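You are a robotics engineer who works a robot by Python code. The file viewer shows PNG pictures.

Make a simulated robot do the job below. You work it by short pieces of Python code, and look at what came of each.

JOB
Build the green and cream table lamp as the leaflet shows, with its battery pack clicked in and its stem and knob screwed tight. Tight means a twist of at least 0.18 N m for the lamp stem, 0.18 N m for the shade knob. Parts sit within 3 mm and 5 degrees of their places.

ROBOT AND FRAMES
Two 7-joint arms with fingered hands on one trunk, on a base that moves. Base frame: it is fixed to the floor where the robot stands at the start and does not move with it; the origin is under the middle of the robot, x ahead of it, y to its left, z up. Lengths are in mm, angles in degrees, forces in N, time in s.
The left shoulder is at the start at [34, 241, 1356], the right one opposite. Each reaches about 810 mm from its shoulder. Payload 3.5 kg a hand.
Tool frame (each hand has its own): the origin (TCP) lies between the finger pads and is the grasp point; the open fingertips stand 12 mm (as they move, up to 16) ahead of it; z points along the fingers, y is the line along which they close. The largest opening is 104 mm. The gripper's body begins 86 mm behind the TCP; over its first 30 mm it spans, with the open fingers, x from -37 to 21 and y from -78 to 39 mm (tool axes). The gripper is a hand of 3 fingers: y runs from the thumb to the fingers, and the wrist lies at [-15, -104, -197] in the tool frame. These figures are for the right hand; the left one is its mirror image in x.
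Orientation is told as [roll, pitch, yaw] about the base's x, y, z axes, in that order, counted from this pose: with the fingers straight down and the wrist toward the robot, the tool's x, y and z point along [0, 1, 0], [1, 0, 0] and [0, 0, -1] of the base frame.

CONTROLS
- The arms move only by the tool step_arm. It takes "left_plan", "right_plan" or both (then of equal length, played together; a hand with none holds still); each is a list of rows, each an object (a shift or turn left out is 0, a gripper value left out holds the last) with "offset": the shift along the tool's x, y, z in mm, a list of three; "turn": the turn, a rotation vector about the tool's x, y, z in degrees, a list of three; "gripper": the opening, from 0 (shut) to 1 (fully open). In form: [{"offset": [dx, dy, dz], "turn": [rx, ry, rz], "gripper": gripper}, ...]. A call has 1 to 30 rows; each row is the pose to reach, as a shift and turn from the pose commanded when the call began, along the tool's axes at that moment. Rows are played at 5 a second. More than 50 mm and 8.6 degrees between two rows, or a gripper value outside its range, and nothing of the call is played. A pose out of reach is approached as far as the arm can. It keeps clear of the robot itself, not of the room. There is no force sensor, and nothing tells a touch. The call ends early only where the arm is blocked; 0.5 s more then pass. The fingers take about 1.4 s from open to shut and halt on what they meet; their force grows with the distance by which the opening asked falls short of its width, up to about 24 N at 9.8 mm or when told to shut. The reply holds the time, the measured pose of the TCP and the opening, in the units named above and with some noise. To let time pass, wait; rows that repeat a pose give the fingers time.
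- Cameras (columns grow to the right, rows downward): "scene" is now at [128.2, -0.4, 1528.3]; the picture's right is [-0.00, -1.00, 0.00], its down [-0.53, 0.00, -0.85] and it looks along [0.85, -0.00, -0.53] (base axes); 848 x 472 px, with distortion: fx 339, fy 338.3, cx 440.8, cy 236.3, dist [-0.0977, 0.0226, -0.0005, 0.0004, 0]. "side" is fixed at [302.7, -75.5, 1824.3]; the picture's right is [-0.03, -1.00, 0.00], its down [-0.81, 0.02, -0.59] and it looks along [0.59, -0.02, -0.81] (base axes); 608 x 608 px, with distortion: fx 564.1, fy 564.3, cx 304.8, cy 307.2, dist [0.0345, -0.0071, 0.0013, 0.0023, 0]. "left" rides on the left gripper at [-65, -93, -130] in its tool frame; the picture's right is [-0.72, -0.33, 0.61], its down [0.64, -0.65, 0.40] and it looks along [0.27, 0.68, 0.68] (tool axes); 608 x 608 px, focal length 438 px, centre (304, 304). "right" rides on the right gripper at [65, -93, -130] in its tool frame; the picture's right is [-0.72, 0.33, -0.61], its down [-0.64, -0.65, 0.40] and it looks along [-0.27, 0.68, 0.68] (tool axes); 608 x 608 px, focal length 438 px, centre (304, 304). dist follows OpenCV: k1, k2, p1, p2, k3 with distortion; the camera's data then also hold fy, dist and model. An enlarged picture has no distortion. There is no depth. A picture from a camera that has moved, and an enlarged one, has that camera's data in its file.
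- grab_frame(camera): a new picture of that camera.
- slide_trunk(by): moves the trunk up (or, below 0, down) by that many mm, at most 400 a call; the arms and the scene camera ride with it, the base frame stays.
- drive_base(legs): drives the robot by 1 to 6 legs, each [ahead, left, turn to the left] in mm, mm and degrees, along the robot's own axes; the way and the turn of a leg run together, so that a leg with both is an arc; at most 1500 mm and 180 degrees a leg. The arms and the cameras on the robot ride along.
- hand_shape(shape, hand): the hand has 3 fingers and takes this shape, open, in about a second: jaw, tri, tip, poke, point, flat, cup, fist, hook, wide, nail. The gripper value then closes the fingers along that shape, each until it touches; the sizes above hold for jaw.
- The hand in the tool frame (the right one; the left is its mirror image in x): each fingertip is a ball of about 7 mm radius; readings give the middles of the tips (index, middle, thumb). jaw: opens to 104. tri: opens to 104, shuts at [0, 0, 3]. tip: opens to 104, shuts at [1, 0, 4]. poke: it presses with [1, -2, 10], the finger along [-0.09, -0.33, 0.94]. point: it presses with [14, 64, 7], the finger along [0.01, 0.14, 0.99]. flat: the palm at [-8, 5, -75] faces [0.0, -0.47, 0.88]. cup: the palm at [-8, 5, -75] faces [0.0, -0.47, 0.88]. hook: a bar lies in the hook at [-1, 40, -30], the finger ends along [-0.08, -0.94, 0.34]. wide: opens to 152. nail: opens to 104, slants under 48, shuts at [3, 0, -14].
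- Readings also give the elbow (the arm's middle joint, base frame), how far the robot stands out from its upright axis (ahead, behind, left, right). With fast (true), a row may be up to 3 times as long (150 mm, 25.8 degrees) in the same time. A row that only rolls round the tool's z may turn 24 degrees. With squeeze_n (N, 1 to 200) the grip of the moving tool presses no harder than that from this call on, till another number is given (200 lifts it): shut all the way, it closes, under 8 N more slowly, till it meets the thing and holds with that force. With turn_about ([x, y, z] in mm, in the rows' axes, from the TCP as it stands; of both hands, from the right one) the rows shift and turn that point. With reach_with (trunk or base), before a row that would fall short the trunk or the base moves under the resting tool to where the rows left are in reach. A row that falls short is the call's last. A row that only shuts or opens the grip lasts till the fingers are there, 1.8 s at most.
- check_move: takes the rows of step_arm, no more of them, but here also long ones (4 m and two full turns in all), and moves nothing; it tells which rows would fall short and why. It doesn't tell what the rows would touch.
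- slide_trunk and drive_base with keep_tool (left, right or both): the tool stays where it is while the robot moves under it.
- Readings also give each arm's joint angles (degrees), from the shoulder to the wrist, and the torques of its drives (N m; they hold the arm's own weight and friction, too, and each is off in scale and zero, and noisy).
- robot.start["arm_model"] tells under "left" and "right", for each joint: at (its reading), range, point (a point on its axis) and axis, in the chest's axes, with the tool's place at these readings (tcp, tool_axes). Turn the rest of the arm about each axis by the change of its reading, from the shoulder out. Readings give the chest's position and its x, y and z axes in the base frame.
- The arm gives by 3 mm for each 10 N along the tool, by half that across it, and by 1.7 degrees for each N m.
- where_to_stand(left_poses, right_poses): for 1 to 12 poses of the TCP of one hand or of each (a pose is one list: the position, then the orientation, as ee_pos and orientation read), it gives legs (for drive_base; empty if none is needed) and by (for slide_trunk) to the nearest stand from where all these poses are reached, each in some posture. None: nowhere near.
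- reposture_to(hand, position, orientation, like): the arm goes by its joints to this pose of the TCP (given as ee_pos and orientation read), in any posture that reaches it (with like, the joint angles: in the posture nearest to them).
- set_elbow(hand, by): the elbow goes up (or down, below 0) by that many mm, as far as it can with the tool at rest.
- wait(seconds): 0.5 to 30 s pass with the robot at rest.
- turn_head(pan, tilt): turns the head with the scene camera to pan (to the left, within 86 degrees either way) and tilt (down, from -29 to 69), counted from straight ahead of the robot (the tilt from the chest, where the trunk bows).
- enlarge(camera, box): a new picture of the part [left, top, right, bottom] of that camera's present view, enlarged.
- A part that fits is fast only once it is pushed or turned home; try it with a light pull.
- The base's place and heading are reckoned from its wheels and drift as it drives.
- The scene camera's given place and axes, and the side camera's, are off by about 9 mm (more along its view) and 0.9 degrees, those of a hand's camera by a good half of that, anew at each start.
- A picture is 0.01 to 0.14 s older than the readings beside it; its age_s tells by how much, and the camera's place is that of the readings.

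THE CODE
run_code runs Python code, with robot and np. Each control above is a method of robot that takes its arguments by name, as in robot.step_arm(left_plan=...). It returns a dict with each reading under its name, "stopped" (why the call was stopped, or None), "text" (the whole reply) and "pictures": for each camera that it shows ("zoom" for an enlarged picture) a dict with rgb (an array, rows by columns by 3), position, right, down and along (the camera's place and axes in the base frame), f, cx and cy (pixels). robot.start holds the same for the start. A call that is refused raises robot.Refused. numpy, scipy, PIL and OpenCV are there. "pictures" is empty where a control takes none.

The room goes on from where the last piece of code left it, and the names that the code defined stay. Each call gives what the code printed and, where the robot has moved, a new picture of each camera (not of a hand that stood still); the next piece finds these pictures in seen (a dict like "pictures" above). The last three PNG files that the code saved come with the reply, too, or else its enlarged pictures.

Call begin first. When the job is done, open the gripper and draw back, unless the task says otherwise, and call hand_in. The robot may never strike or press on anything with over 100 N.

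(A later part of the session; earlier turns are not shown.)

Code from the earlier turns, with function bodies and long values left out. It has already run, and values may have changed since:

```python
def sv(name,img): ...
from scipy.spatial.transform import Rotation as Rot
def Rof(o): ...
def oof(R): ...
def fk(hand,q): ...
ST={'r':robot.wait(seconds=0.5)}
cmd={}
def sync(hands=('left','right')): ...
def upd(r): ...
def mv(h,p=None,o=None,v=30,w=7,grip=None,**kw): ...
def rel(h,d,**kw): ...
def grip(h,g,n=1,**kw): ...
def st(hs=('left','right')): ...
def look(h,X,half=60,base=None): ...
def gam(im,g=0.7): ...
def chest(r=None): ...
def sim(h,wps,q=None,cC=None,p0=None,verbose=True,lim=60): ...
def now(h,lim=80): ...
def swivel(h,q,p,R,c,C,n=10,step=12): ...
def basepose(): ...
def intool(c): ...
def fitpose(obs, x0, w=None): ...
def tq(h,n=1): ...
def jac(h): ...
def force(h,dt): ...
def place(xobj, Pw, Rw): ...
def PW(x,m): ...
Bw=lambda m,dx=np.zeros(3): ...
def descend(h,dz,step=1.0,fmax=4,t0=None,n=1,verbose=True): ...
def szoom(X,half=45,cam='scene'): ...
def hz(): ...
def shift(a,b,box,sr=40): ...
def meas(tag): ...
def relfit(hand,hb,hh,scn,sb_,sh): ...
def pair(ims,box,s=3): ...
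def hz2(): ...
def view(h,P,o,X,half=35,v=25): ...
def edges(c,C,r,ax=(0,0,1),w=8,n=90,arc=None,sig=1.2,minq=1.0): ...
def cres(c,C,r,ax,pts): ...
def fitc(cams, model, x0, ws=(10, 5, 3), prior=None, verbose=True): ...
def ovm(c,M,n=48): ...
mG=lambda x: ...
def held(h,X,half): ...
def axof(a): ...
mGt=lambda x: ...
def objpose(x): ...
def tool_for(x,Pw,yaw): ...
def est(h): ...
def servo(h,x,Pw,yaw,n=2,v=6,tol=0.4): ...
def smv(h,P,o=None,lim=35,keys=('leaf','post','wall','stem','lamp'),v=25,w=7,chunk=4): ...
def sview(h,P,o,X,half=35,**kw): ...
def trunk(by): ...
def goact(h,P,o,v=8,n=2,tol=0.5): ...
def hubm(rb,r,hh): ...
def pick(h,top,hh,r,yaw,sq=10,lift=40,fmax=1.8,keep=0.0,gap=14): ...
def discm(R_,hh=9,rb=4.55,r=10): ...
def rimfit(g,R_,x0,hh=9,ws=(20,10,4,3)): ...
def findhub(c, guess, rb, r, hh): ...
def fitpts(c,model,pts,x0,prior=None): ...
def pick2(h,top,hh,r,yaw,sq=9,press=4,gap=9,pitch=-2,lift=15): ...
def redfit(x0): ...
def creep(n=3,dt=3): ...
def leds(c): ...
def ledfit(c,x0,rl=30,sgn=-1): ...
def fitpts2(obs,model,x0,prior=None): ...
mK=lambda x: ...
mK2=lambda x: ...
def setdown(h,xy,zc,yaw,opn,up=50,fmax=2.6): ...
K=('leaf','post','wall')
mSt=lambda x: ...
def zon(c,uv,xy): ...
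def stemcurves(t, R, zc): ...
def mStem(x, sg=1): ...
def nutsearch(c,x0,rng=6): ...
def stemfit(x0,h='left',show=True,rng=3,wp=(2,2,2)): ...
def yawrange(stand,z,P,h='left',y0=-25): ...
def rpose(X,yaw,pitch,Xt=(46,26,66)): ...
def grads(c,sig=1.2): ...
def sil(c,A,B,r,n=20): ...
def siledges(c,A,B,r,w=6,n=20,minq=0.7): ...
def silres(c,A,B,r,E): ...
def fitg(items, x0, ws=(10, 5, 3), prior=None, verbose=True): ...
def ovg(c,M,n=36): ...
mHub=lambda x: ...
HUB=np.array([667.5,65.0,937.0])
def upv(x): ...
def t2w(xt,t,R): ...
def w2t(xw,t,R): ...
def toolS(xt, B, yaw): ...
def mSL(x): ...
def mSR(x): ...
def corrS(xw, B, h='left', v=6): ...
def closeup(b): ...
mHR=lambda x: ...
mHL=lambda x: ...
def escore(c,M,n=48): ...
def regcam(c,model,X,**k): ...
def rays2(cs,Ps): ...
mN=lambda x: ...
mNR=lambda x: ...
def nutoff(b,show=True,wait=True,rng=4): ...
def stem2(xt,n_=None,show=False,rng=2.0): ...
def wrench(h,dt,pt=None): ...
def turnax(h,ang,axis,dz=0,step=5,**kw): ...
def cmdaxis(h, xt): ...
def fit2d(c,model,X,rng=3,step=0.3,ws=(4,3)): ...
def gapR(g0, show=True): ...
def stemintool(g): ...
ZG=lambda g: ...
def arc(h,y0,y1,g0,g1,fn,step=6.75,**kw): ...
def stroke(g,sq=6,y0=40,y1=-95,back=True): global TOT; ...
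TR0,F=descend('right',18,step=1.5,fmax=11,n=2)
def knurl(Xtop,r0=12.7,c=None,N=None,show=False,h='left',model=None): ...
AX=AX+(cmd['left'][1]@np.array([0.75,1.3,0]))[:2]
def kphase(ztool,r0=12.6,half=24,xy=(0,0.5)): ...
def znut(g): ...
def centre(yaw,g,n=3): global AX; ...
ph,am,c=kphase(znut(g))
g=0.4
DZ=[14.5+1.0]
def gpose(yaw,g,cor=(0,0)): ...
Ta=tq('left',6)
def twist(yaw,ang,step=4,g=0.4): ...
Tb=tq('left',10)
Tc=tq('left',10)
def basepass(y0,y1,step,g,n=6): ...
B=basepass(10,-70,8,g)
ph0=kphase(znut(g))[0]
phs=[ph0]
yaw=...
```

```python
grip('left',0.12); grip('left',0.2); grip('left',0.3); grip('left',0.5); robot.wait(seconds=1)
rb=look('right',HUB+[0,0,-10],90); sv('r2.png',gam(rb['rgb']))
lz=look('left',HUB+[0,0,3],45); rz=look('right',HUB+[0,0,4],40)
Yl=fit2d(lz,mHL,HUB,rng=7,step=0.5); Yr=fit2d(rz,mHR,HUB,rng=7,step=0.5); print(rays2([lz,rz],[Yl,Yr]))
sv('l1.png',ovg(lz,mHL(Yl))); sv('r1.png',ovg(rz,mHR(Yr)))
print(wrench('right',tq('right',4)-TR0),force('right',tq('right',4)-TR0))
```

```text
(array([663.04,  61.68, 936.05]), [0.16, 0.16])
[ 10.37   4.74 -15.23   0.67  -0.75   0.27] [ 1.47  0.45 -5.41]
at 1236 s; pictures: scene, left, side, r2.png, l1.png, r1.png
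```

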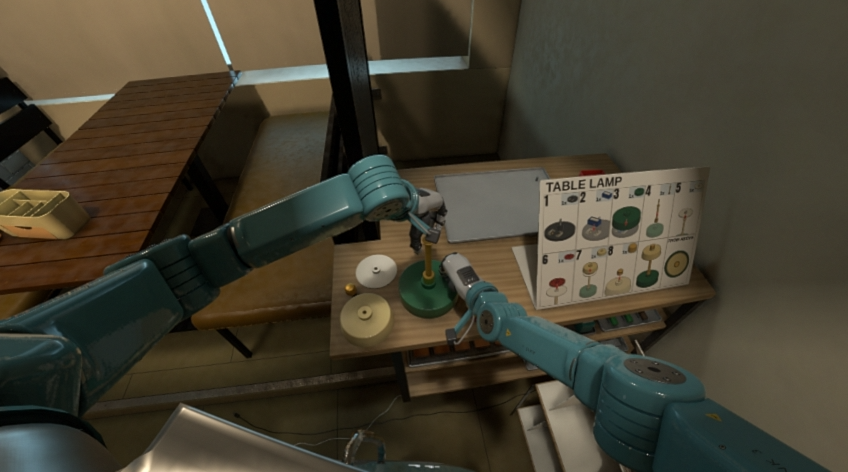

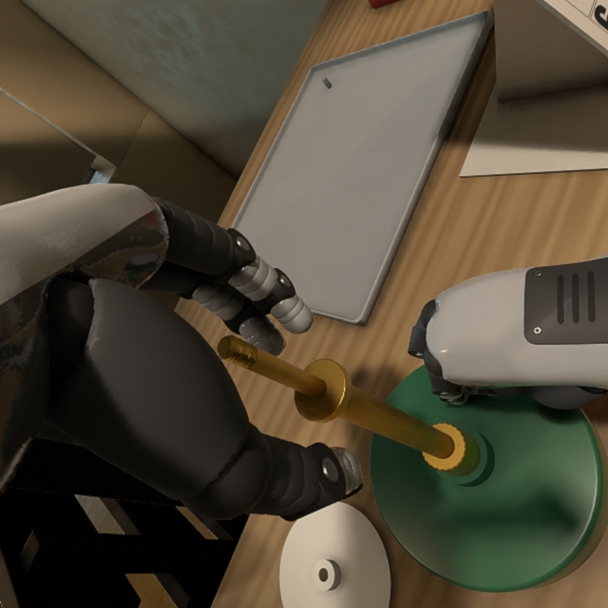

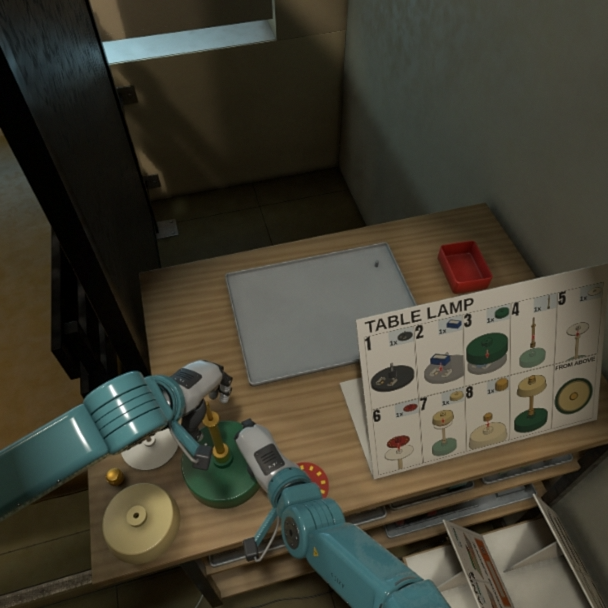

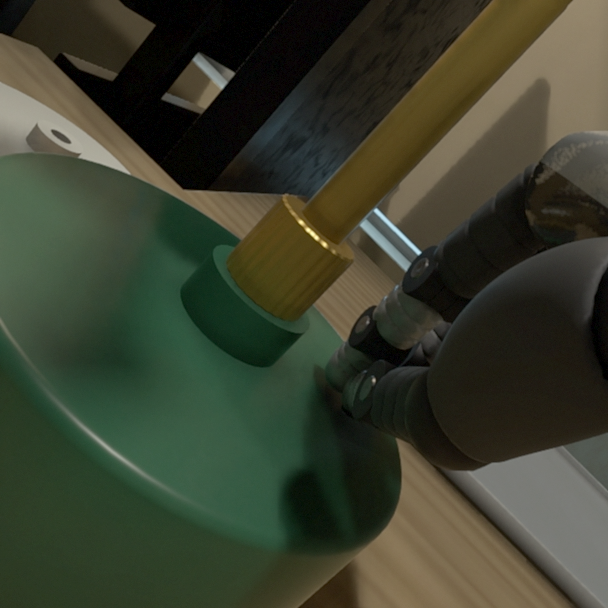

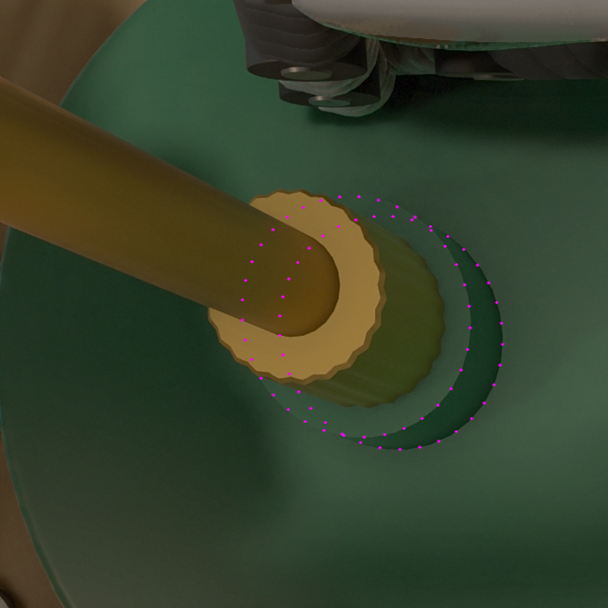

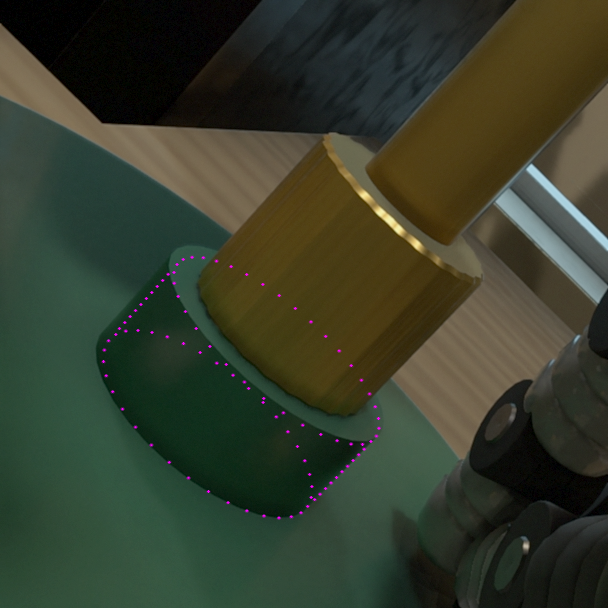

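```python
def hubnow(X,rng=3,show=True):
    X=np.array(X,float)
    for i in range(2):
        lz=look('left',X+[0,0,3],45); rz=look('right',X+[0,0,4],40)
        f=lambda m1,m2:(lambda x:(m1(x)[0]+m2(x+[0,0,0.3])[0],m1(x)[1]+m2(x+[0,0,0.3])[1]))
        Yl=fit2d(lz,f(mHL,mN),X,rng=rng,step=0.4); Yr=fit2d(rz,f(mHR,mNR),X,rng=rng,step=0.4); X,res=rays2([lz,rz],[Yl,Yr]); print(X,res); rng=1.6
    if show: sv('l1.png',ovg(lz,f(mHL,mN)(Yl))); sv('r1.png',ovg(rz,f(mHR,mNR)(Yr)))
    return X
grip('right',0.0,n=2,squeeze_n=24)
for i in range(3):
    rel('right',[0,0,-1.2]); d_=tq('right',3)-TR0; print(cmd['right'][0],est('right')[0],wrench('right',d_),force('right',d_),ST['r']['right_fingertips'])
H2=hubnow([663,61.7,937]); AX=AX+(H2-HUB)[:2]; HUB=np.r_[H2[:2],937.0]
DZ[0]=13.0
mv('left',*gpose(-22,g)); arc('left',-22,15,g,g,gpose,step=8.4); arc('left',15,10,g,g,gpose); centre(10,g)
```

```text
[684.17  23.79 931.67] [683.4   23.2  931.83] [ 14.74   4.14 -21.38   1.05  -0.9    0.65] [ 2.18 -1.12 -8.2 ] [[5.5, -0.6, 2.5], [-10.9, 1.8, 3.0], [-3.4, 0.4, 0.5]]
[684.17  23.79 930.47] [683.31  23.19 932.05] [  9.02   2.71 -18.23   0.6   -0.55   0.24] [ 1.21 -0.83 -9.96] [[5.5, -0.6, 2.5], [-10.9, 1.8, 3.0], [-3.4, 0.4, 0.5]]
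[684.17  23.79 929.27] [684.56  23.82 932.13] [ 21.97   8.56 -32.74   1.43  -1.29   0.79] [  3.09   0.41 -13.17] [[5.5, -0.6, 2.5], [-10.9, 1.8, 3.0], [-3.4, 0.4, 0.5]]
[663.38  62.04 937.13] [0.57, 0.57]
[663.38  62.05 937.1 ] [0.57, 0.57]
stem in tool [-0.6  -1.04 -0.97  0.07 -0.14]
stem in tool [-0.51  0.66 -0.76  0.13 -0.2 ]
stem in tool [ 0.63 -0.04 -0.14  0.06 -0.21]
at 1247 s; pictures: scene, left, side, l1.png, r1.png, c.png
```

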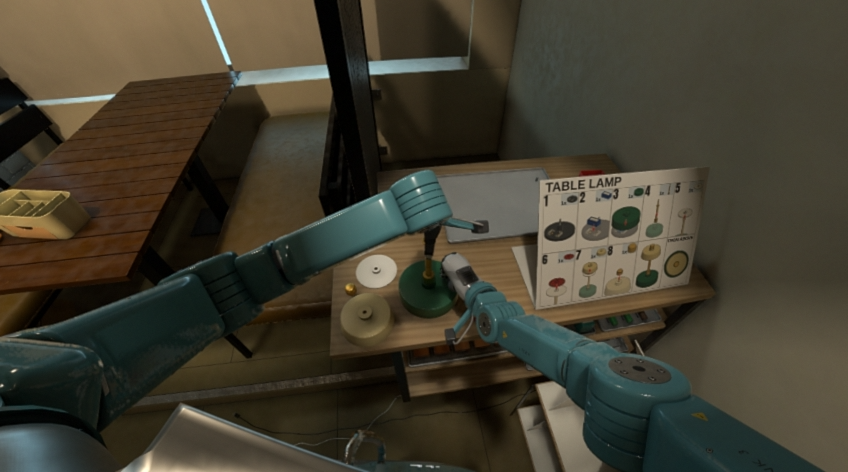

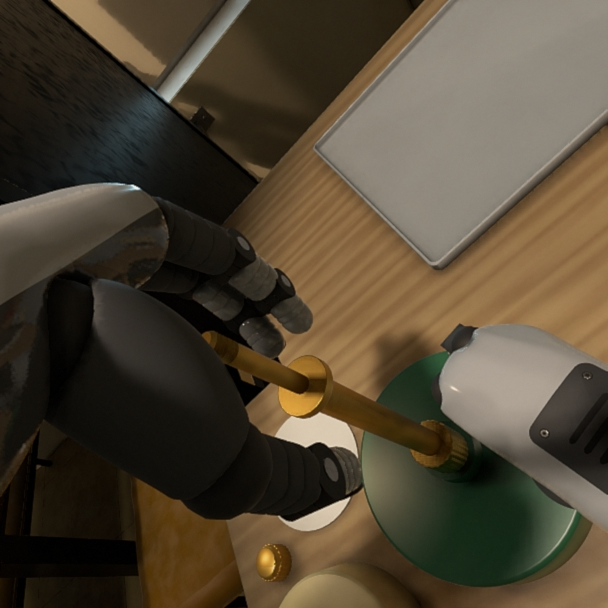

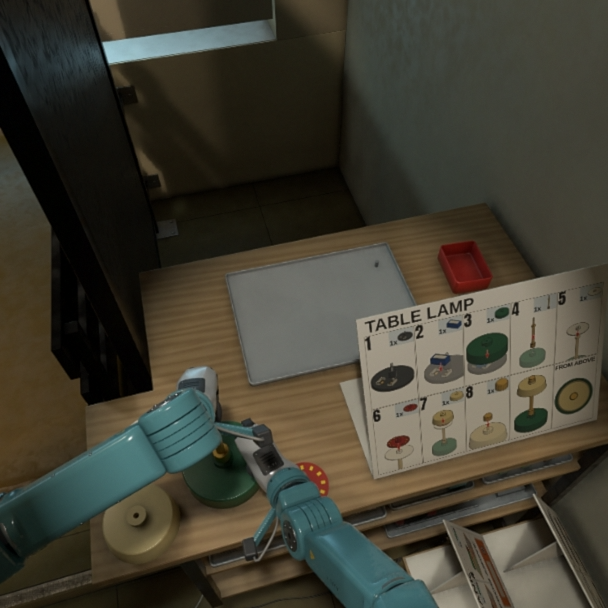

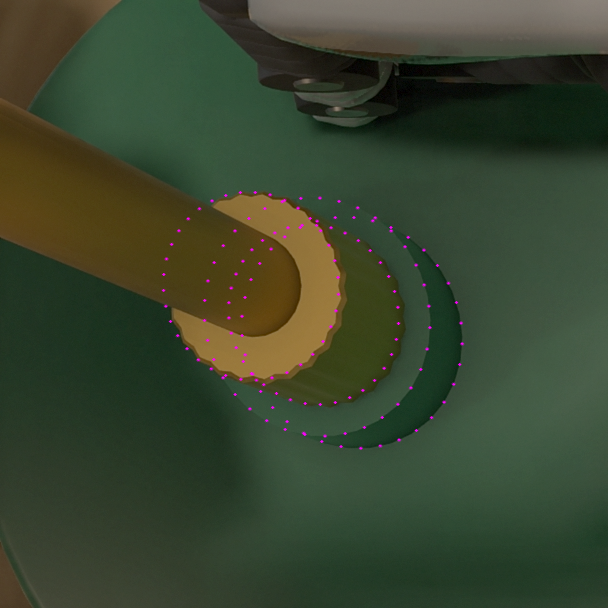

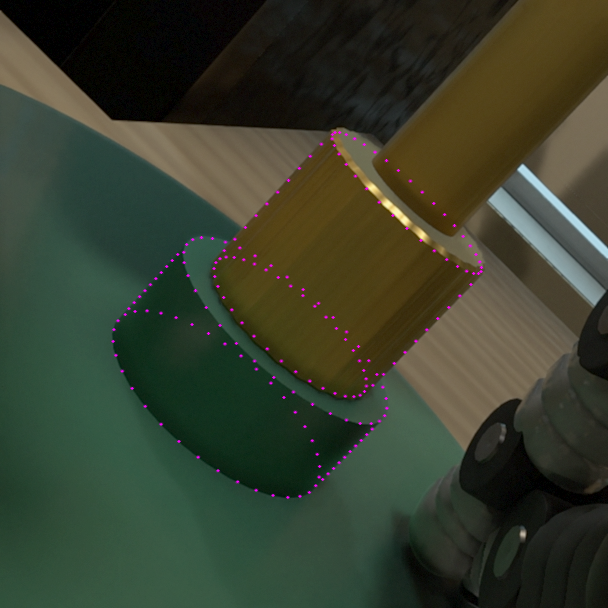

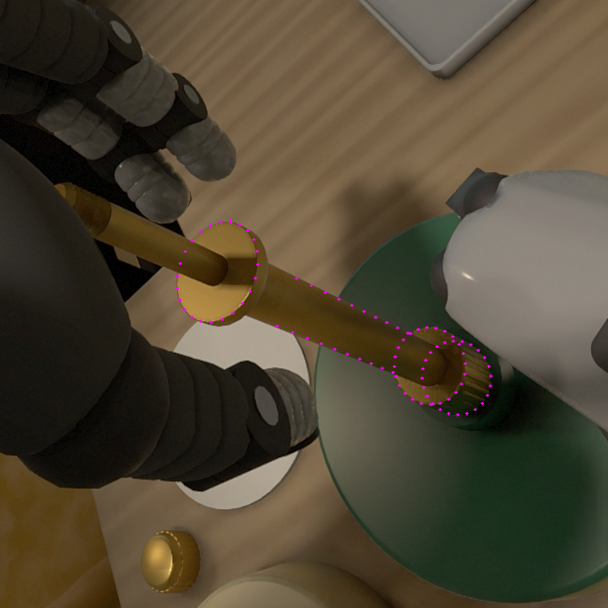

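```python
DZ[0]=12.0
arc('left',10,2,g,g,gpose,step=4)
B=basepass(2,-38,4,g,n=5)
arc('left',-38,8,g,g,gpose,step=8.4); arc('left',8,2,g,g,gpose,step=3)
centre(2,g,n=2); print(wrench('left',tq('left',6)-B[2][0]),np.array(ST['r']['left_joint angles'])-B[2][1])
Tz=tq('left',8)-B[2][0]
grip('left',0.0,n=3,squeeze_n=22); print(ST['r']['left_opening'],ST['r']['left_fingertips'],wrench('left',tq('left',6)-B[2][0]-Tz))
yaw=2; phs=[kphase(znut(g))[0]]; COR=np.zeros(2)
def tstep(n=6):
    global yaw,COR
    yaw-=4; mv('left',*gpose(yaw,g,COR)); phs.append(kphase(znut(g))[0])
    w=wrench('left',tq('left',n)-B[yaw][0]-Tz); u=np.unwrap(phs,period=15)
    print(yaw,'slip %.1f'%(u[0]-u[-1]),w,ST['r']['left_opening'],ST['r']['left_fingertips'])
    if np.linalg.norm(w[:2])>1.5: COR=COR-0.2*w[:2]
    return w
for i in range(6):
    w=tstep()
    if np.linalg.norm(w[:2])>5 or w[5]<-0.32 or ST['r']['left_opening']<15: break
sv('c.png',gam(held('left',[0,0,0],45)['rgb']))
```

```text
stem in tool [-0.38  0.06 -2.49  0.06 -0.05]
[-0.36  0.49  0.07 -0.09 -0.07 -0.05] [ 0.4  0.3 -0.6 -0.2  0.1  0.6  0.3]
15.4 [[-9.4, 14.3, 3.8], [8.4, 14.6, 4.0], [-0.4, -14.5, 2.5]] [ 2.86  0.35  6.45  0.03  0.02 -0.01]
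-2 slip 4.3 [ 3.98 -0.82  8.57  0.19  0.17 -0.01] 12.9 [[-9.9, 12.8, 3.7], [9.0, 13.3, 3.1], [0.3, -12.0, 2.4]]
at 1293 s; pictures: scene, left, side, c.png
```

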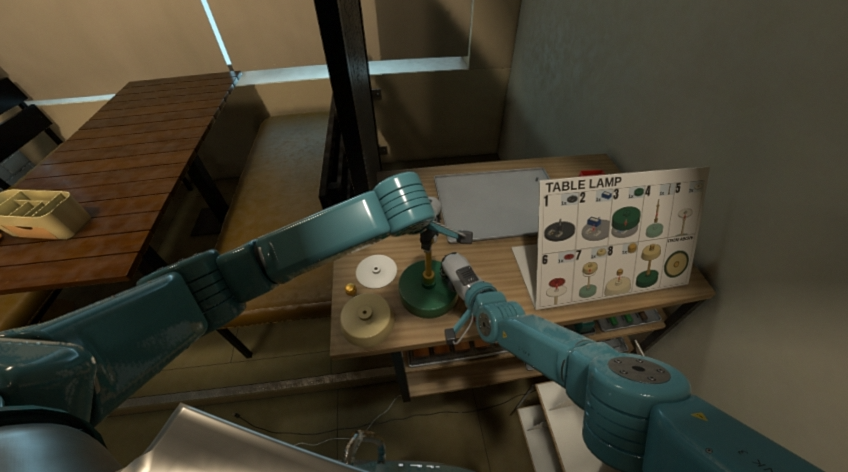

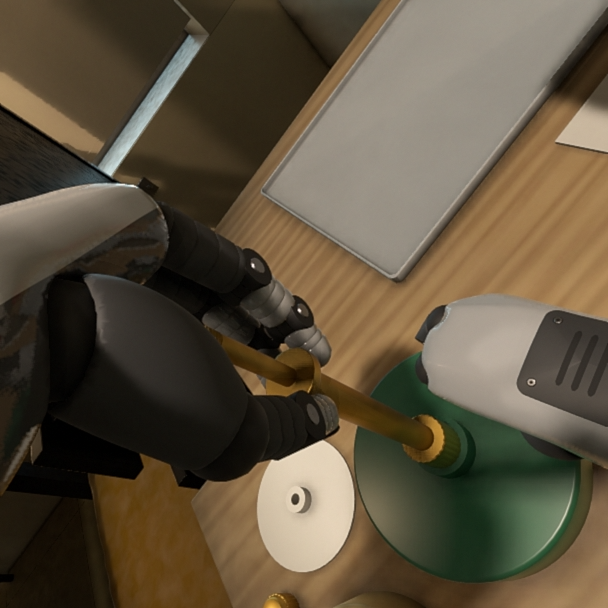

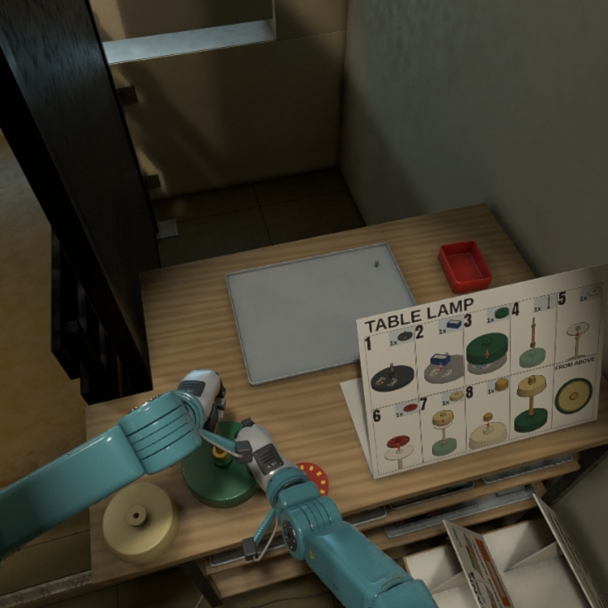

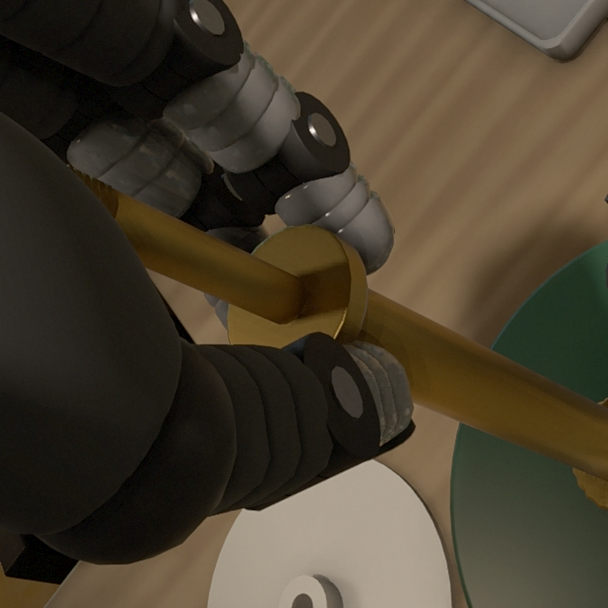

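```python
grip('left',0.2); grip('left',0.42); robot.wait(seconds=0.5)
print(stemintool(g))
DZ[0]=-2.0
mv('left',*gpose(-2,g),v=6); arc('left',-2,8,g,g,gpose,step=5); arc('left',8,2,g,g,gpose,step=3); centre(2,g)
p0=kphase(znut(g))[0]
grip('left',0.0,n=2,squeeze_n=24); print(ST['r']['left_opening'],ST['r']['left_fingertips'])
arc('left',2,-38,g,g,gpose,step=6)
S=[np.array(ST['r']['left_joint torques'])]; print(ST['r']['left_opening'],ST['r']['left_fingertips'])
for i in range(9): upd(robot.wait(seconds=0.5)); S.append(np.array(ST['r']['left_joint torques']))
sv('k.png',gam(held('left',[0,0,0],45)['rgb']))
grip('left',0.36); Tc=tq('left',12)
print(np.array([wrench('left',s-Tc) for s in S])); print('mean',wrench('left',np.mean(S,0)-Tc),'vs baseline',wrench('left',Tc-B[-38][0]))
p1=kphase(znut(g))[0]; print('stem turned (mod 15)',(40-(p0-p1))%15, stemintool(g))
```

```text
[ 0.3   0.23 -2.73 -0.11  0.1 ]
stem in tool [ -2.02  -0.31 -16.59  -0.16   0.22]
stem in tool [  0.11  -0.29 -17.38  -0.17   0.19]
stem in tool [  0.13   0.84 -17.32  -0.16   0.17]
4.6 [[-10.2, 7.1, 4.5], [8.1, 9.9, 3.6], [-0.4, -9.3, 1.7]]
4.0 [[-10.0, 9.2, 4.1], [8.3, 5.4, 3.0], [-5.9, -7.1, 2.2]]
[[-1.99 -2.72  3.36 -0.63 -0.03 -0.24]
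 [-0.06 -5.31  2.95  0.32  0.16  0.07]
 [ 0.22 -3.62  3.69  0.07  0.06  0.04]
 [ 0.93 -4.63  3.98  0.32 -0.01  0.18]
 [ 3.76 -5.85  3.04  0.35  0.52 -0.02]
 [ 1.96 -3.88  3.42 -0.07  0.27 -0.08]
 [ 1.78 -4.05  2.75 -0.    0.17  0.05]
 [ 2.83 -3.95  2.96 -0.1   0.48 -0.18]
 [ 2.25 -3.05  3.03 -0.28  0.35 -0.21]
 [ 5.22 -5.75  2.37  0.37  0.94 -0.19]]
mean [ 1.69 -4.28  3.15  0.03  0.29 -0.06] vs baseline [-0.54  0.22  0.14 -0.02 -0.09  0.  ]
stem turned (mod 15) 14.445235151556666 [  1.66   1.13 -15.6   -0.05   0.07]
at 1317 s; pictures: scene, left, side, k.png, c.png
```

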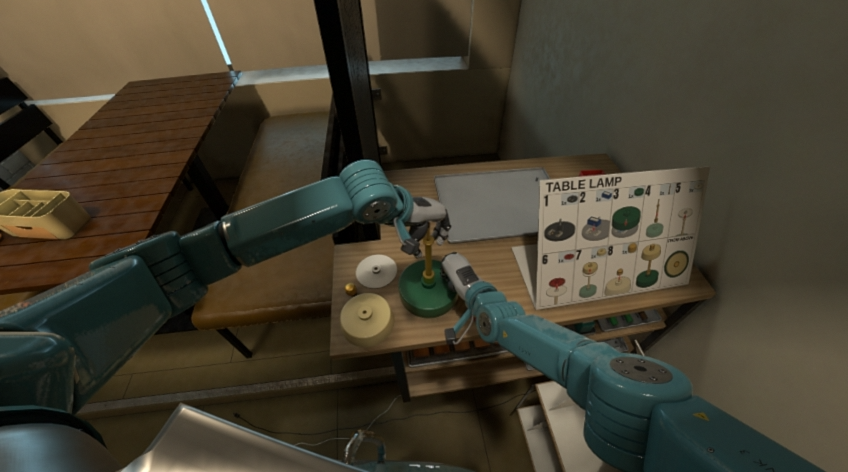

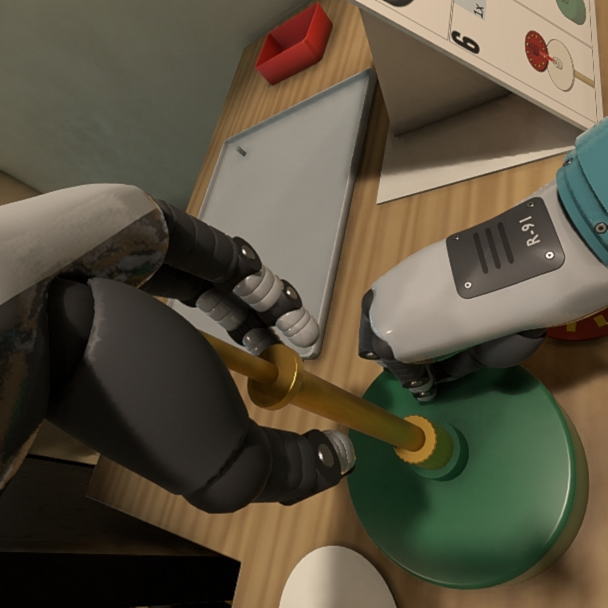

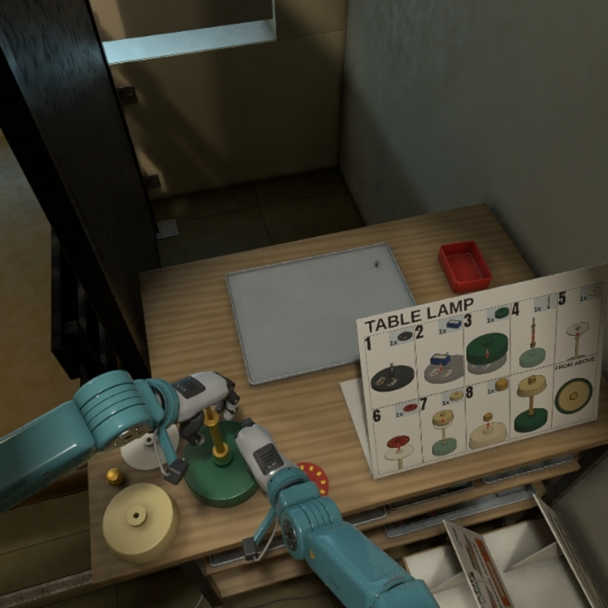

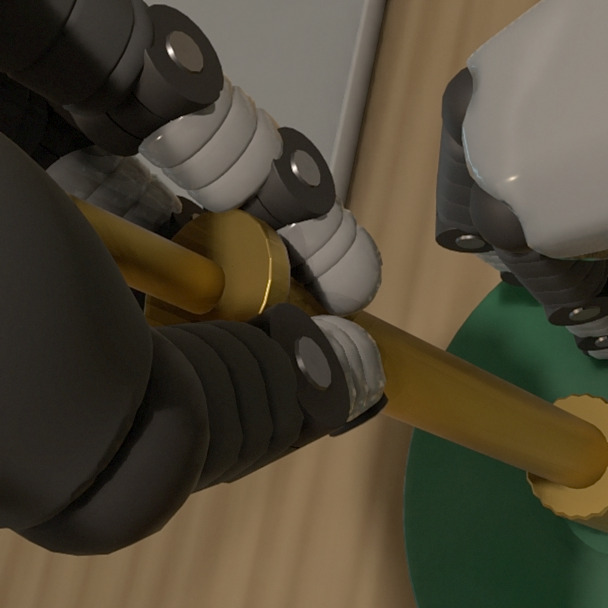

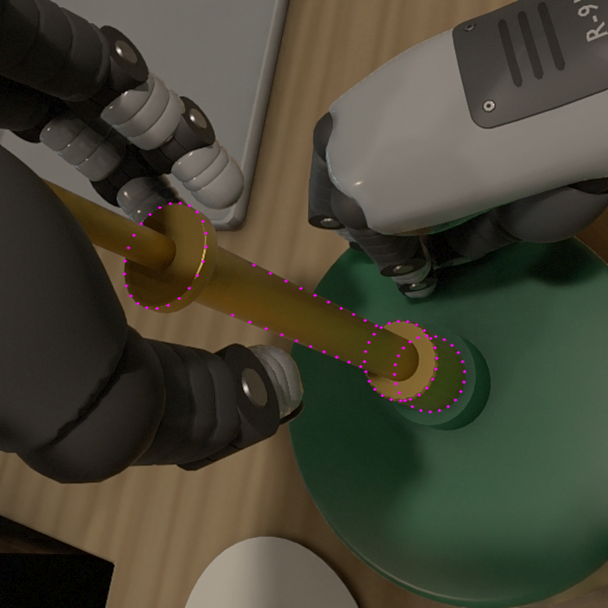

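```python
def handcaps(h,p,R,w):
    s=1 if h=='right' else -1; T=lambda v:p+R@np.array([s*v[0],v[1],v[2]],float); a=w/2+6
    C={}
    for nm,x in(('i',9),('m',-9)):
        P=[(x,a,3),(x,a+7,-13),(x*1.1,0.55*a+27,-38),(x*1.2,40,-82)]
        for k in range(3): C[nm+str(k)]=(T(P[k]),T(P[k+1]),8.5+k)
    P=[(0,-a,2),(0,-a-13,-13),(0,-0.5*a-38,-42),(3,-48,-88)]
    for k in range(3): C['t'+str(k)]=(T(P[k]),T(P[k+1]),(9,11,19)[k])
    C['palm']=(T((-3,25,-92)),T((-10,-60,-140)),26); C['wr']=(T((-12,-75,-160)),T((-15,-104,-197)),45); C['cam']=(T((65,-93,-130)),T((66,-100,-142)),22); C['camarm']=(T((60,-100,-145)),T((10,-95,-175)),12)
    return C
def segd(a,b,c,d):
    t=np.linspace(0,1,15)[:,None]; P=a+t*(b-a); u=np.clip((P-c)@(d-c)/max(1e-9,(d-c)@(d-c)),0,1)[:,None]; return np.linalg.norm(P-c-u*(d-c),axis=1).min()
def capd(A,Bc): return min((round(float(segd(a,b,c,d)-r-s),1),k,l) for k,(a,b,r) in A.items() for l,(c,d,s) in Bc.items())
def stemcaps(): return {'shaft':(HUB+[0,0,32],HUB+[0,0,135],6.6),'collar':(HUB+[0,0,137],HUB+[0,0,138],12),'pin':(HUB+[0,0,140],HUB+[0,0,186],4)}
def npose(yaw,z,tilt=45,cor=(0,0),ax=None,xt=(0,0.8,3.0)):
    ax=AX if ax is None else ax
    R=Rof([0,0,yaw])@Rot.from_euler('y',-tilt,degrees=True).as_matrix()
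    return np.array([ax[0]+cor[0],ax[1]+cor[1],z])-R@np.array(xt),R
RC=handcaps('right',*est('right'),0)
wps=[npose(-38,1058,0),npose(0,1058,0),npose(25,1058,0),npose(25,1050,20),npose(25,1040,45),npose(25,1000,45),npose(30,951.5,45),npose(10,951.5,45),npose(-10,951.5,45)]
sim('left',wps,lim=70)
for p,R in wps:
    LC=handcaps('left',p,R,40); print(np.round(oof(R)),capd(LC,RC),capd(LC,stemcaps()),'low',round(min(min(a[2],b[2])-r for a,b,r in LC.values()),1))
```

```text
[659.0, 59.0, 1061.0] q [45, 36, -58, 96, 41, -59, 23] elb [419.0, 359.0, 1256.0] e 0.0 {}
[659.0, 58.0, 1061.0] q [41, 26, -56, 98, 15, -84, 63] elb [414.0, 313.0, 1226.0] e 0.0 {}
[659.0, 58.0, 1061.0] q [42, 17, -54, 92, 5, -99, 81] elb [416.0, 265.0, 1216.0] e 0.0 {}
[659.0, 59.0, 1053.0] q [30, 26, -48, 103, 4, -81, 90] elb [375.0, 319.0, 1194.0] e 0.0 {}
[658.0, 60.0, 1042.0] q [16, 32, -41, 104, -3, -49, 105] elb [315.0, 361.0, 1177.0] e 0.0 {}
[658.0, 60.0, 1002.0] q [14, 29, -41, 97, -8, -43, 107] elb [306.0, 350.0, 1168.0] e 0.0 {}
[658.0, 60.0, 954.0] q [11, 22, -38, 86, -20, -38, 113] elb [289.0, 316.0, 1150.0] e 0.0 {'lamp': (41, 'fing'), 'pshade': (51, 'palm')}
[659.0, 60.0, 954.0] q [23, 35, -54, 81, 5, -20, 101] elb [342.0, 365.0, 1193.0] e 0.1 {'lamp': (39, 'fing'), 'pshade': (50, 'palm')}
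[660.0, 60.0, 954.0] q [52, 38, -97, 68, 28, 6, 97] elb [423.0, 365.0, 1266.0] e 0.3 {'lamp': (37, 'fing'), 'pshade': (50, 'palm')}
[  0.   0. -38.] (13.1, 'i0', 'palm') (8.0, 'palm', 'pin') low 1049.5
[0. 0. 0.] (25.4, 'i0', 'i2') (6.4, 'm0', 'collar') low 1049.5
[ 0.  0. 25.] (24.0, 't0', 'palm') (5.6, 'm0', 'collar') low 1049.5
[-20.   0.  25.] (19.6, 't0', 'palm') (6.4, 'm0', 'shaft') low 1038.4
[-45.   0.  25.] (15.4, 't0', 'palm') (5.8, 'm0', 'shaft') low 1025.1
[-45.   0.  25.] (14.2, 'i0', 'i2') (5.8, 'm0', 'shaft') low 985.1
[-45.   0.  30.] (13.5, 'i0', 'i1') (9.1, 'i0', 'shaft') low 936.6
[-45.   0.  10.] (4.6, 'i0', 'i1') (10.3, 'i0', 'shaft') low 936.6
[-45.   0. -10.] (-4.2, 'i0', 'i1') (11.8, 'i0', 'shaft') low 936.6
at 1317 s; pictures: none, as the robot has not moved
```

```python
rel('right',[0,0,6],v=2); rel('right',[0,0,14],v=7); robot.wait(seconds=0.5)
H2=hubnow(HUB+[-1,-1,0],rng=3); HUB=np.r_[H2[:2],937.0]; print('AX',AX,est('left')[0],cmd['left'][0])
Rr=Rof([0,-30,42]); PP=np.r_[HUB[:2]+[-3,-54],923.0]
Pt=PP+[0,0,7]-Rr@np.array([0,-3,3.]); print(Pt)
smv('right',Pt+[0,0,16],Rr,keys=K,v=10); goact('right',Pt+[0,0,9],Rr); rel('right',[0,0,-2]); print(est('right')[0],np.round(ST['r']['right_joint angles']))
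TR0,F=descend('right',16,step=1.5,fmax=14,n=2)
print(wrench('right',tq('right',4)-TR0),ST['r']['right_fingertips'])
RC=handcaps('right',*est('right'),0); AX=HUB[:2]+[-1.2,-0.3]
for p,R in [npose(25,1040,45),npose(25,1000,45),npose(35,951.5,45),npose(10,951.5,45),npose(-10,951.5,45)]:
    LC=handcaps('left',p,R,40); print(np.round(oof(R)),capd(LC,RC),capd(LC,stemcaps()))
```

```text
[664.65  61.59 936.57] [0.12, 0.12]
[664.63  61.56 936.39] [0.15, 0.15]
AX [660.05  58.12] [ 662.32   60.85 1060.11] [ 659.42   58.61 1060.9 ]
[662.45   8.29 934.1 ]
[662.49   7.15 942.54] [  57.   -0. -117.   43.  -90.  -18.  173.]
1.5 cmd z 939.6 at [662.27   7.05 941.06] F [-1.53 -1.56  1.44]
3.0 cmd z 938.1 at [662.32   7.05 941.09] F [-0.89 -0.51  0.75]
4.5 cmd z 936.6 at [661.69   6.41 940.44] F [-0.42 -0.18  0.22]
6.0 cmd z 935.1 at [660.88   6.99 938.73] F [-1.46 -1.1   1.14]
7.5 cmd z 933.6 at [660.65   6.81 937.58] F [ 0.26  0.31 -0.43]
9.0 cmd z 932.1 at [660.51   7.31 937.03] F [ 0.65  0.63 -0.72]
10.5 cmd z 930.6 at [660.91   6.61 935.9 ] F [ 0.38  0.21 -0.53]
12.0 cmd z 929.1 at [660.96   6.56 935.9 ] F [-0.61 -0.49  0.43]
13.5 cmd z 927.6 at [660.58   6.82 934.43] F [ 0.97  0.93 -1.  ]
15.0 cmd z 926.1 at [659.27   6.27 933.41] F [-2.07 -1.51  1.6 ]
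16.0 cmd z 925.1 at [659.27   6.27 933.38] F [-0.55 -0.09  0.22]
[-0.77 -0.02  0.36 -0.06 -0.02 -0.09] [[4.9, -3.5, 1.7], [-12.1, 4.1, 4.6], [-1.7, 3.3, -0.1]]
[-45.   0.  25.] (23.4, 't0', 'i2') (9.7, 'i0', 'shaft')
[-45.   0.  25.] (17.9, 't0', 'i2') (9.7, 'i0', 'shaft')
[-45.   0.  35.] (15.3, 't0', 'i1') (12.0, 'i0', 'shaft')
[-45.   0.  10.] (26.8, 't0', 'i1') (12.0, 'i0', 'shaft')
[-45.   0. -10.] (26.6, 'i0', 'i1') (12.2, 'i0', 'shaft')
at 1336 s; pictures: scene, right, side, l1.png, r1.png
```

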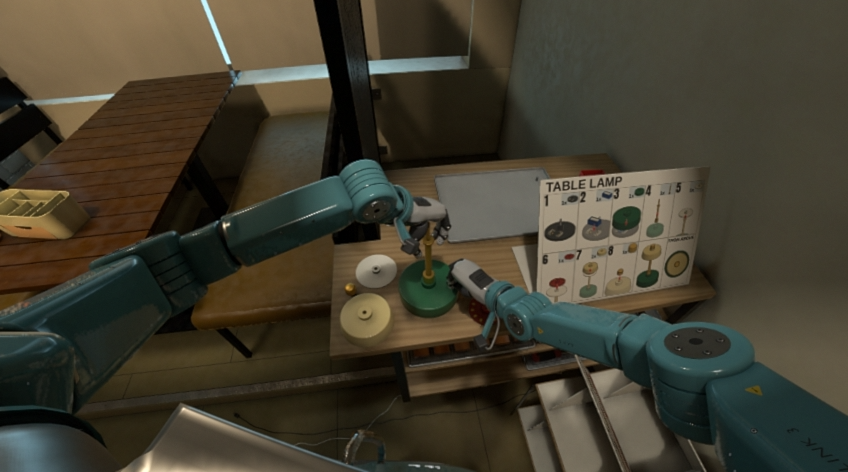

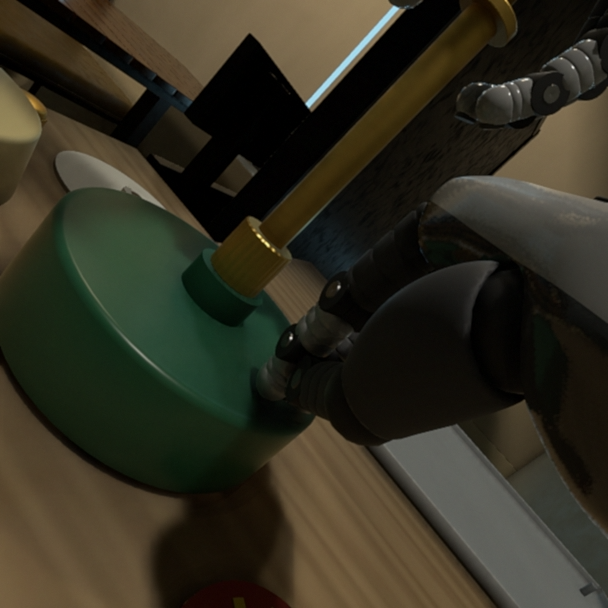

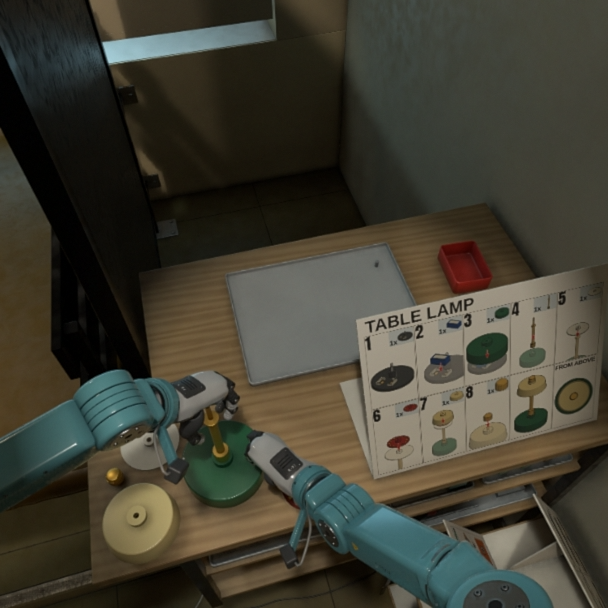

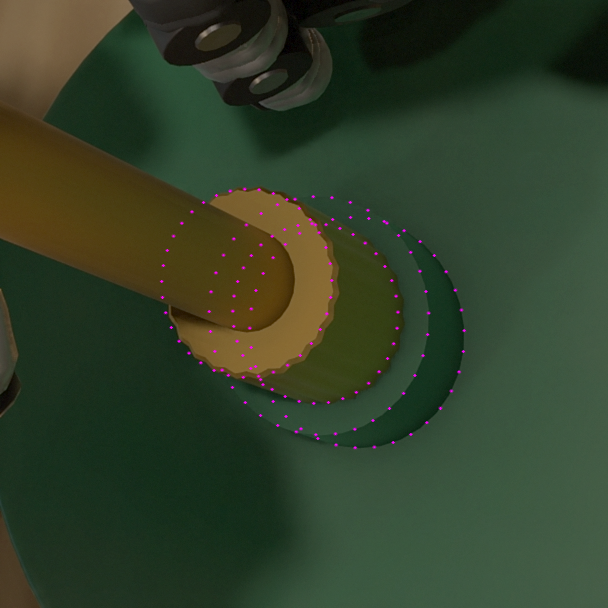

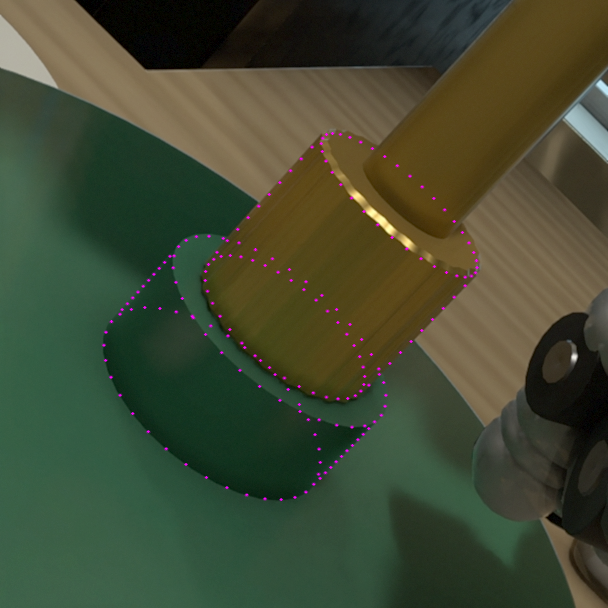

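```python
r=robot.wait(seconds=0.5); upd(r); print(r['text']); st(); print(TR0, tq('right',3))
print(robot.check_move(right_plan=[{"offset":[0,0,0]}])['text'])
```

```text
clock: 1336.1
left_ee_pos: [661.8, 62.3, 1060.7]
left_orientation: [0.0, 0.0, -37.8]
left_opening: 37.9
left_shape: tri
left_fingertips: [[-8.7, 24.9, 4.5], [9.5, 25.8, 2.6], [0.5, -26.3, 2.9]]
left_joint angles: [45.6, 36.5, -58.4, 95.6, 41.4, -59.1, 23.2]
left_joint torques: [11.49, 1.19, 6.13, 3.5, 0.03, 0.56, 0.01]
left_elbow: [419.1, 358.5, 1259.4]
right_ee_pos: [659.5, 6.1, 934.4]
right_orientation: [-1.1, -29.8, 41.6]
right_opening: 0.0
right_shape: jaw
right_fingertips: [[4.9, -3.5, 1.7], [-12.1, 4.1, 4.6], [-1.7, 3.3, -0.1]]
right_joint angles: [55.3, -1.0, -116.4, 40.8, -89.3, -19.2, 171.3]
right_joint torques: [13.35, -3.28, 2.68, -0.12, -0.01, -0.78, 0.07]
right_elbow: [359.3, -250.3, 1242.4]
trunk travel left (down, up): [-524.0, 230.0]
robot x, y, heading: [137.9, 4.4, -10.0]
stands out: [571.0, 240.0, 476.0, 302.0]
chest position: [141.9, 2.2, 1428.7]
chest axes: [[0.9851, -0.1709, -0.017], [0.1709, 0.9853, 0.0], [0.0168, -0.0029, 0.9999]]
head pan, tilt: [15.0, 49.9]
left [ 661.8   62.3 1060.7] [  0.    0.  -37.8] open 37.9 q [ 45.6  36.5 -58.4  95.6  41.4 -59.1  23.2] elb [ 419.1  358.5 1259.4] err [ 2.38  3.69 -0.2 ]
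right [659.5   6.1 934.4] [ -1.1 -29.8  41.6] open 0.0 q [  55.3   -1.  -116.4   40.8  -89.3  -19.2  171.3] elb [ 359.3 -250.3 1242.4] err [-4.44 -2.98  9.3 ]
base [137.9, 4.4, -10.0] chest [141.9, 2.2, 1428.7] out [571.0, 240.0, 476.0, 302.0] t 1336.1
[13.54 -3.2   2.72 -0.21 -0.01 -0.81  0.08] [13.31 -3.24  2.68 -0.08 -0.01 -0.78  0.07]
every row is in reach
right fingertips at the last pose, as now bent (base frame): [[655.0, 9.0, 930.0], [671.0, 1.0, 932.0], [663.0, 6.0, 935.0]]
at 1337 s; pictures: scene, side
```

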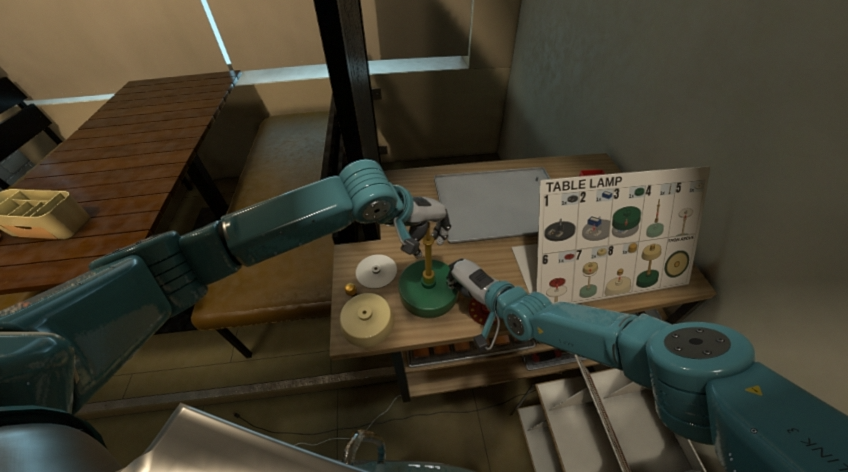

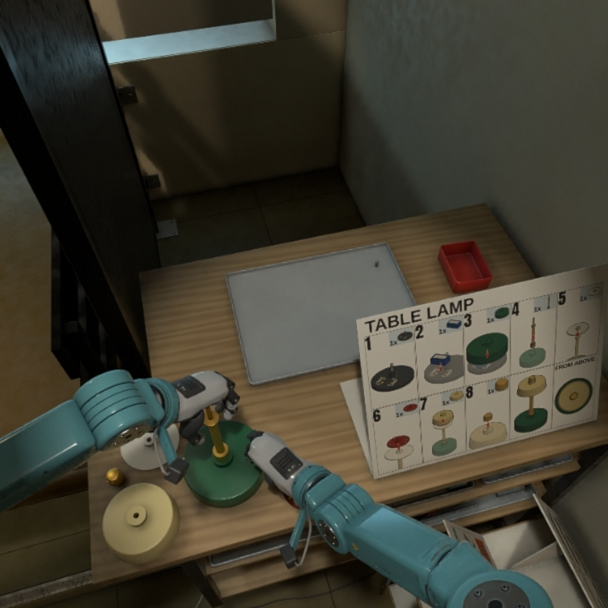

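```python
sync(); rel('right',[0,0,12],v=4); rel('right',[-20,-30,130],v=20); grip('right',0.3); st(('right',))
rel('left',[0,0,150],v=12); trunk(-55); st()
c,C=chest()
for o in ([0,-20,35],[0,-15,40],[0,-30,28]):
    Rr=Rof(o); Pt=PP+[0,0,7]-Rr@np.array([0,-3,3.])
    print(o)
    for q in swivel('right',np.array([25,5,-40,65,-15,-15,30.]),Pt,Rr,c,C,n=3): print('   ',np.round(q),np.round(C@fk('right',q)[2][3]+c))
    RC=handcaps('right',Pt,Rr,0)
    print([capd(handcaps('left',p,R,40),RC) for p,R in [npose(25,1040,45),npose(25,1000,45),npose(30,951.5,45),npose(10,951.5,45),npose(-10,951.5,45)]])
```

```text
right [ 639.   -24.  1075.1] [ -1.1 -29.8  41.6] open 30.9 q [  81.3   16.5 -124.    87.7  -32.4  -26.7  125.3] elb [ 397.2 -351.  1364.2] err [-0.5 -0.1 -1.3]
base [137.9, 4.4, -10.0] chest [141.9, 2.2, 1429.0] out [571.0, 240.0, 476.0, 377.0] t 1341.1
trunk [147.4, 0.7, 1374.8] {} {}
left [ 661.    60.4 1157.2] [  0.    0.  -37.7] open 37.9 q [ 54.2  34.2 -43.1 107.1  49.2 -84.5  22.2] elb [ 452.3  351.5 1230.3] err [0. 0. 0.]
right [ 640.7  -24.3 1020.7] [ -1.  -29.5  41.4] open 31.1 q [ 56.6  23.8 -86.6  89.2   6.7 -20.5  55.2] elb [ 343.8 -373.8 1210.4] err [0. 0. 0.]
base [137.9, 4.4, -10.0] chest [147.4, 0.7, 1374.8] out [570.0, 240.0, 470.0, 399.0] t 1345.9
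[0, -20, 35]
    [ 54.   7. -88.  64.  12. -21.  51.] [ 359. -289. 1187.]
    [ 50.   7. -83.  64.  16. -22.  42.] [ 350. -287. 1176.]
    [ 47.   6. -76.  64.  19. -23.  33.] [ 341. -282. 1165.]
    [ 43.   5. -70.  64.  21. -25.  24.] [ 331. -276. 1154.]
    [ 40.   4. -63.  64.  23. -26.  15.] [ 321. -267. 1144.]
    [ 36.   2. -56.  64.  24. -28.   6.] [ 311. -257. 1135.]
    [ 33.  -1. -49.  64.  25. -30.  -2.] [ 300. -244. 1126.]
[(19.1, 't0', 'palm'), (19.4, 't0', 'i2'), (18.7, 't0', 'i1'), (25.1, 'i0', 'i1'), (16.8, 'i0', 'i1')]
[0, -15, 40]
    [  62.    5. -100.   60.   34.  -17.   42.] [ 384. -283. 1221.]
    [ 59.   5. -94.  60.  37. -20.  33.] [ 376. -283. 1209.]
    [ 56.   5. -87.  60.  38. -22.  24.] [ 368. -282. 1196.]
    [ 52.   5. -80.  60.  39. -24.  16.] [ 358. -278. 1183.]
    [ 48.   4. -72.  60.  39. -27.   8.] [ 348. -272. 1170.]
    [ 44.   2. -64.  60.  38. -30.   1.] [ 337. -263. 1158.]
    [ 40.   0. -56.  60.  36. -33.  -7.] [ 326. -252. 1147.]
[(17.5, 't0', 'palm'), (19.1, 't0', 'i2'), (17.8, 't0', 'i1'), (21.6, 'i0', 'i2'), (13.8, 'i0', 'i1')]
[0, -30, 28]
    [ 36.   6. -68.  67. -18. -20.  58.] [ 303. -274. 1131.]
    [ 34.   4. -63.  67. -14. -19.  49.] [ 294. -267. 1124.]
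    [ 31.   3. -58.  67. -10. -19.  39.] [ 286. -259. 1118.]
    [ 29.   1. -53.  67.  -5. -18.  30.] [ 278. -250. 1112.]
    [ 26.  -0. -49.  67.  -0. -18.  20.] [ 271. -241. 1108.]
    [ 24.  -2. -44.  67.   4. -18.  10.] [ 264. -231. 1105.]
    [ 23.  -4. -40.  67.   9. -19.   1.] [ 258. -220. 1102.]
[(21.8, 't0', 'i2'), (18.9, 't0', 'i2'), (19.3, 't0', 'i1'), (28.2, 't0', 'i1'), (22.0, 'i0', 'i1')]
at 1346 s; pictures: scene, right, left, side
```

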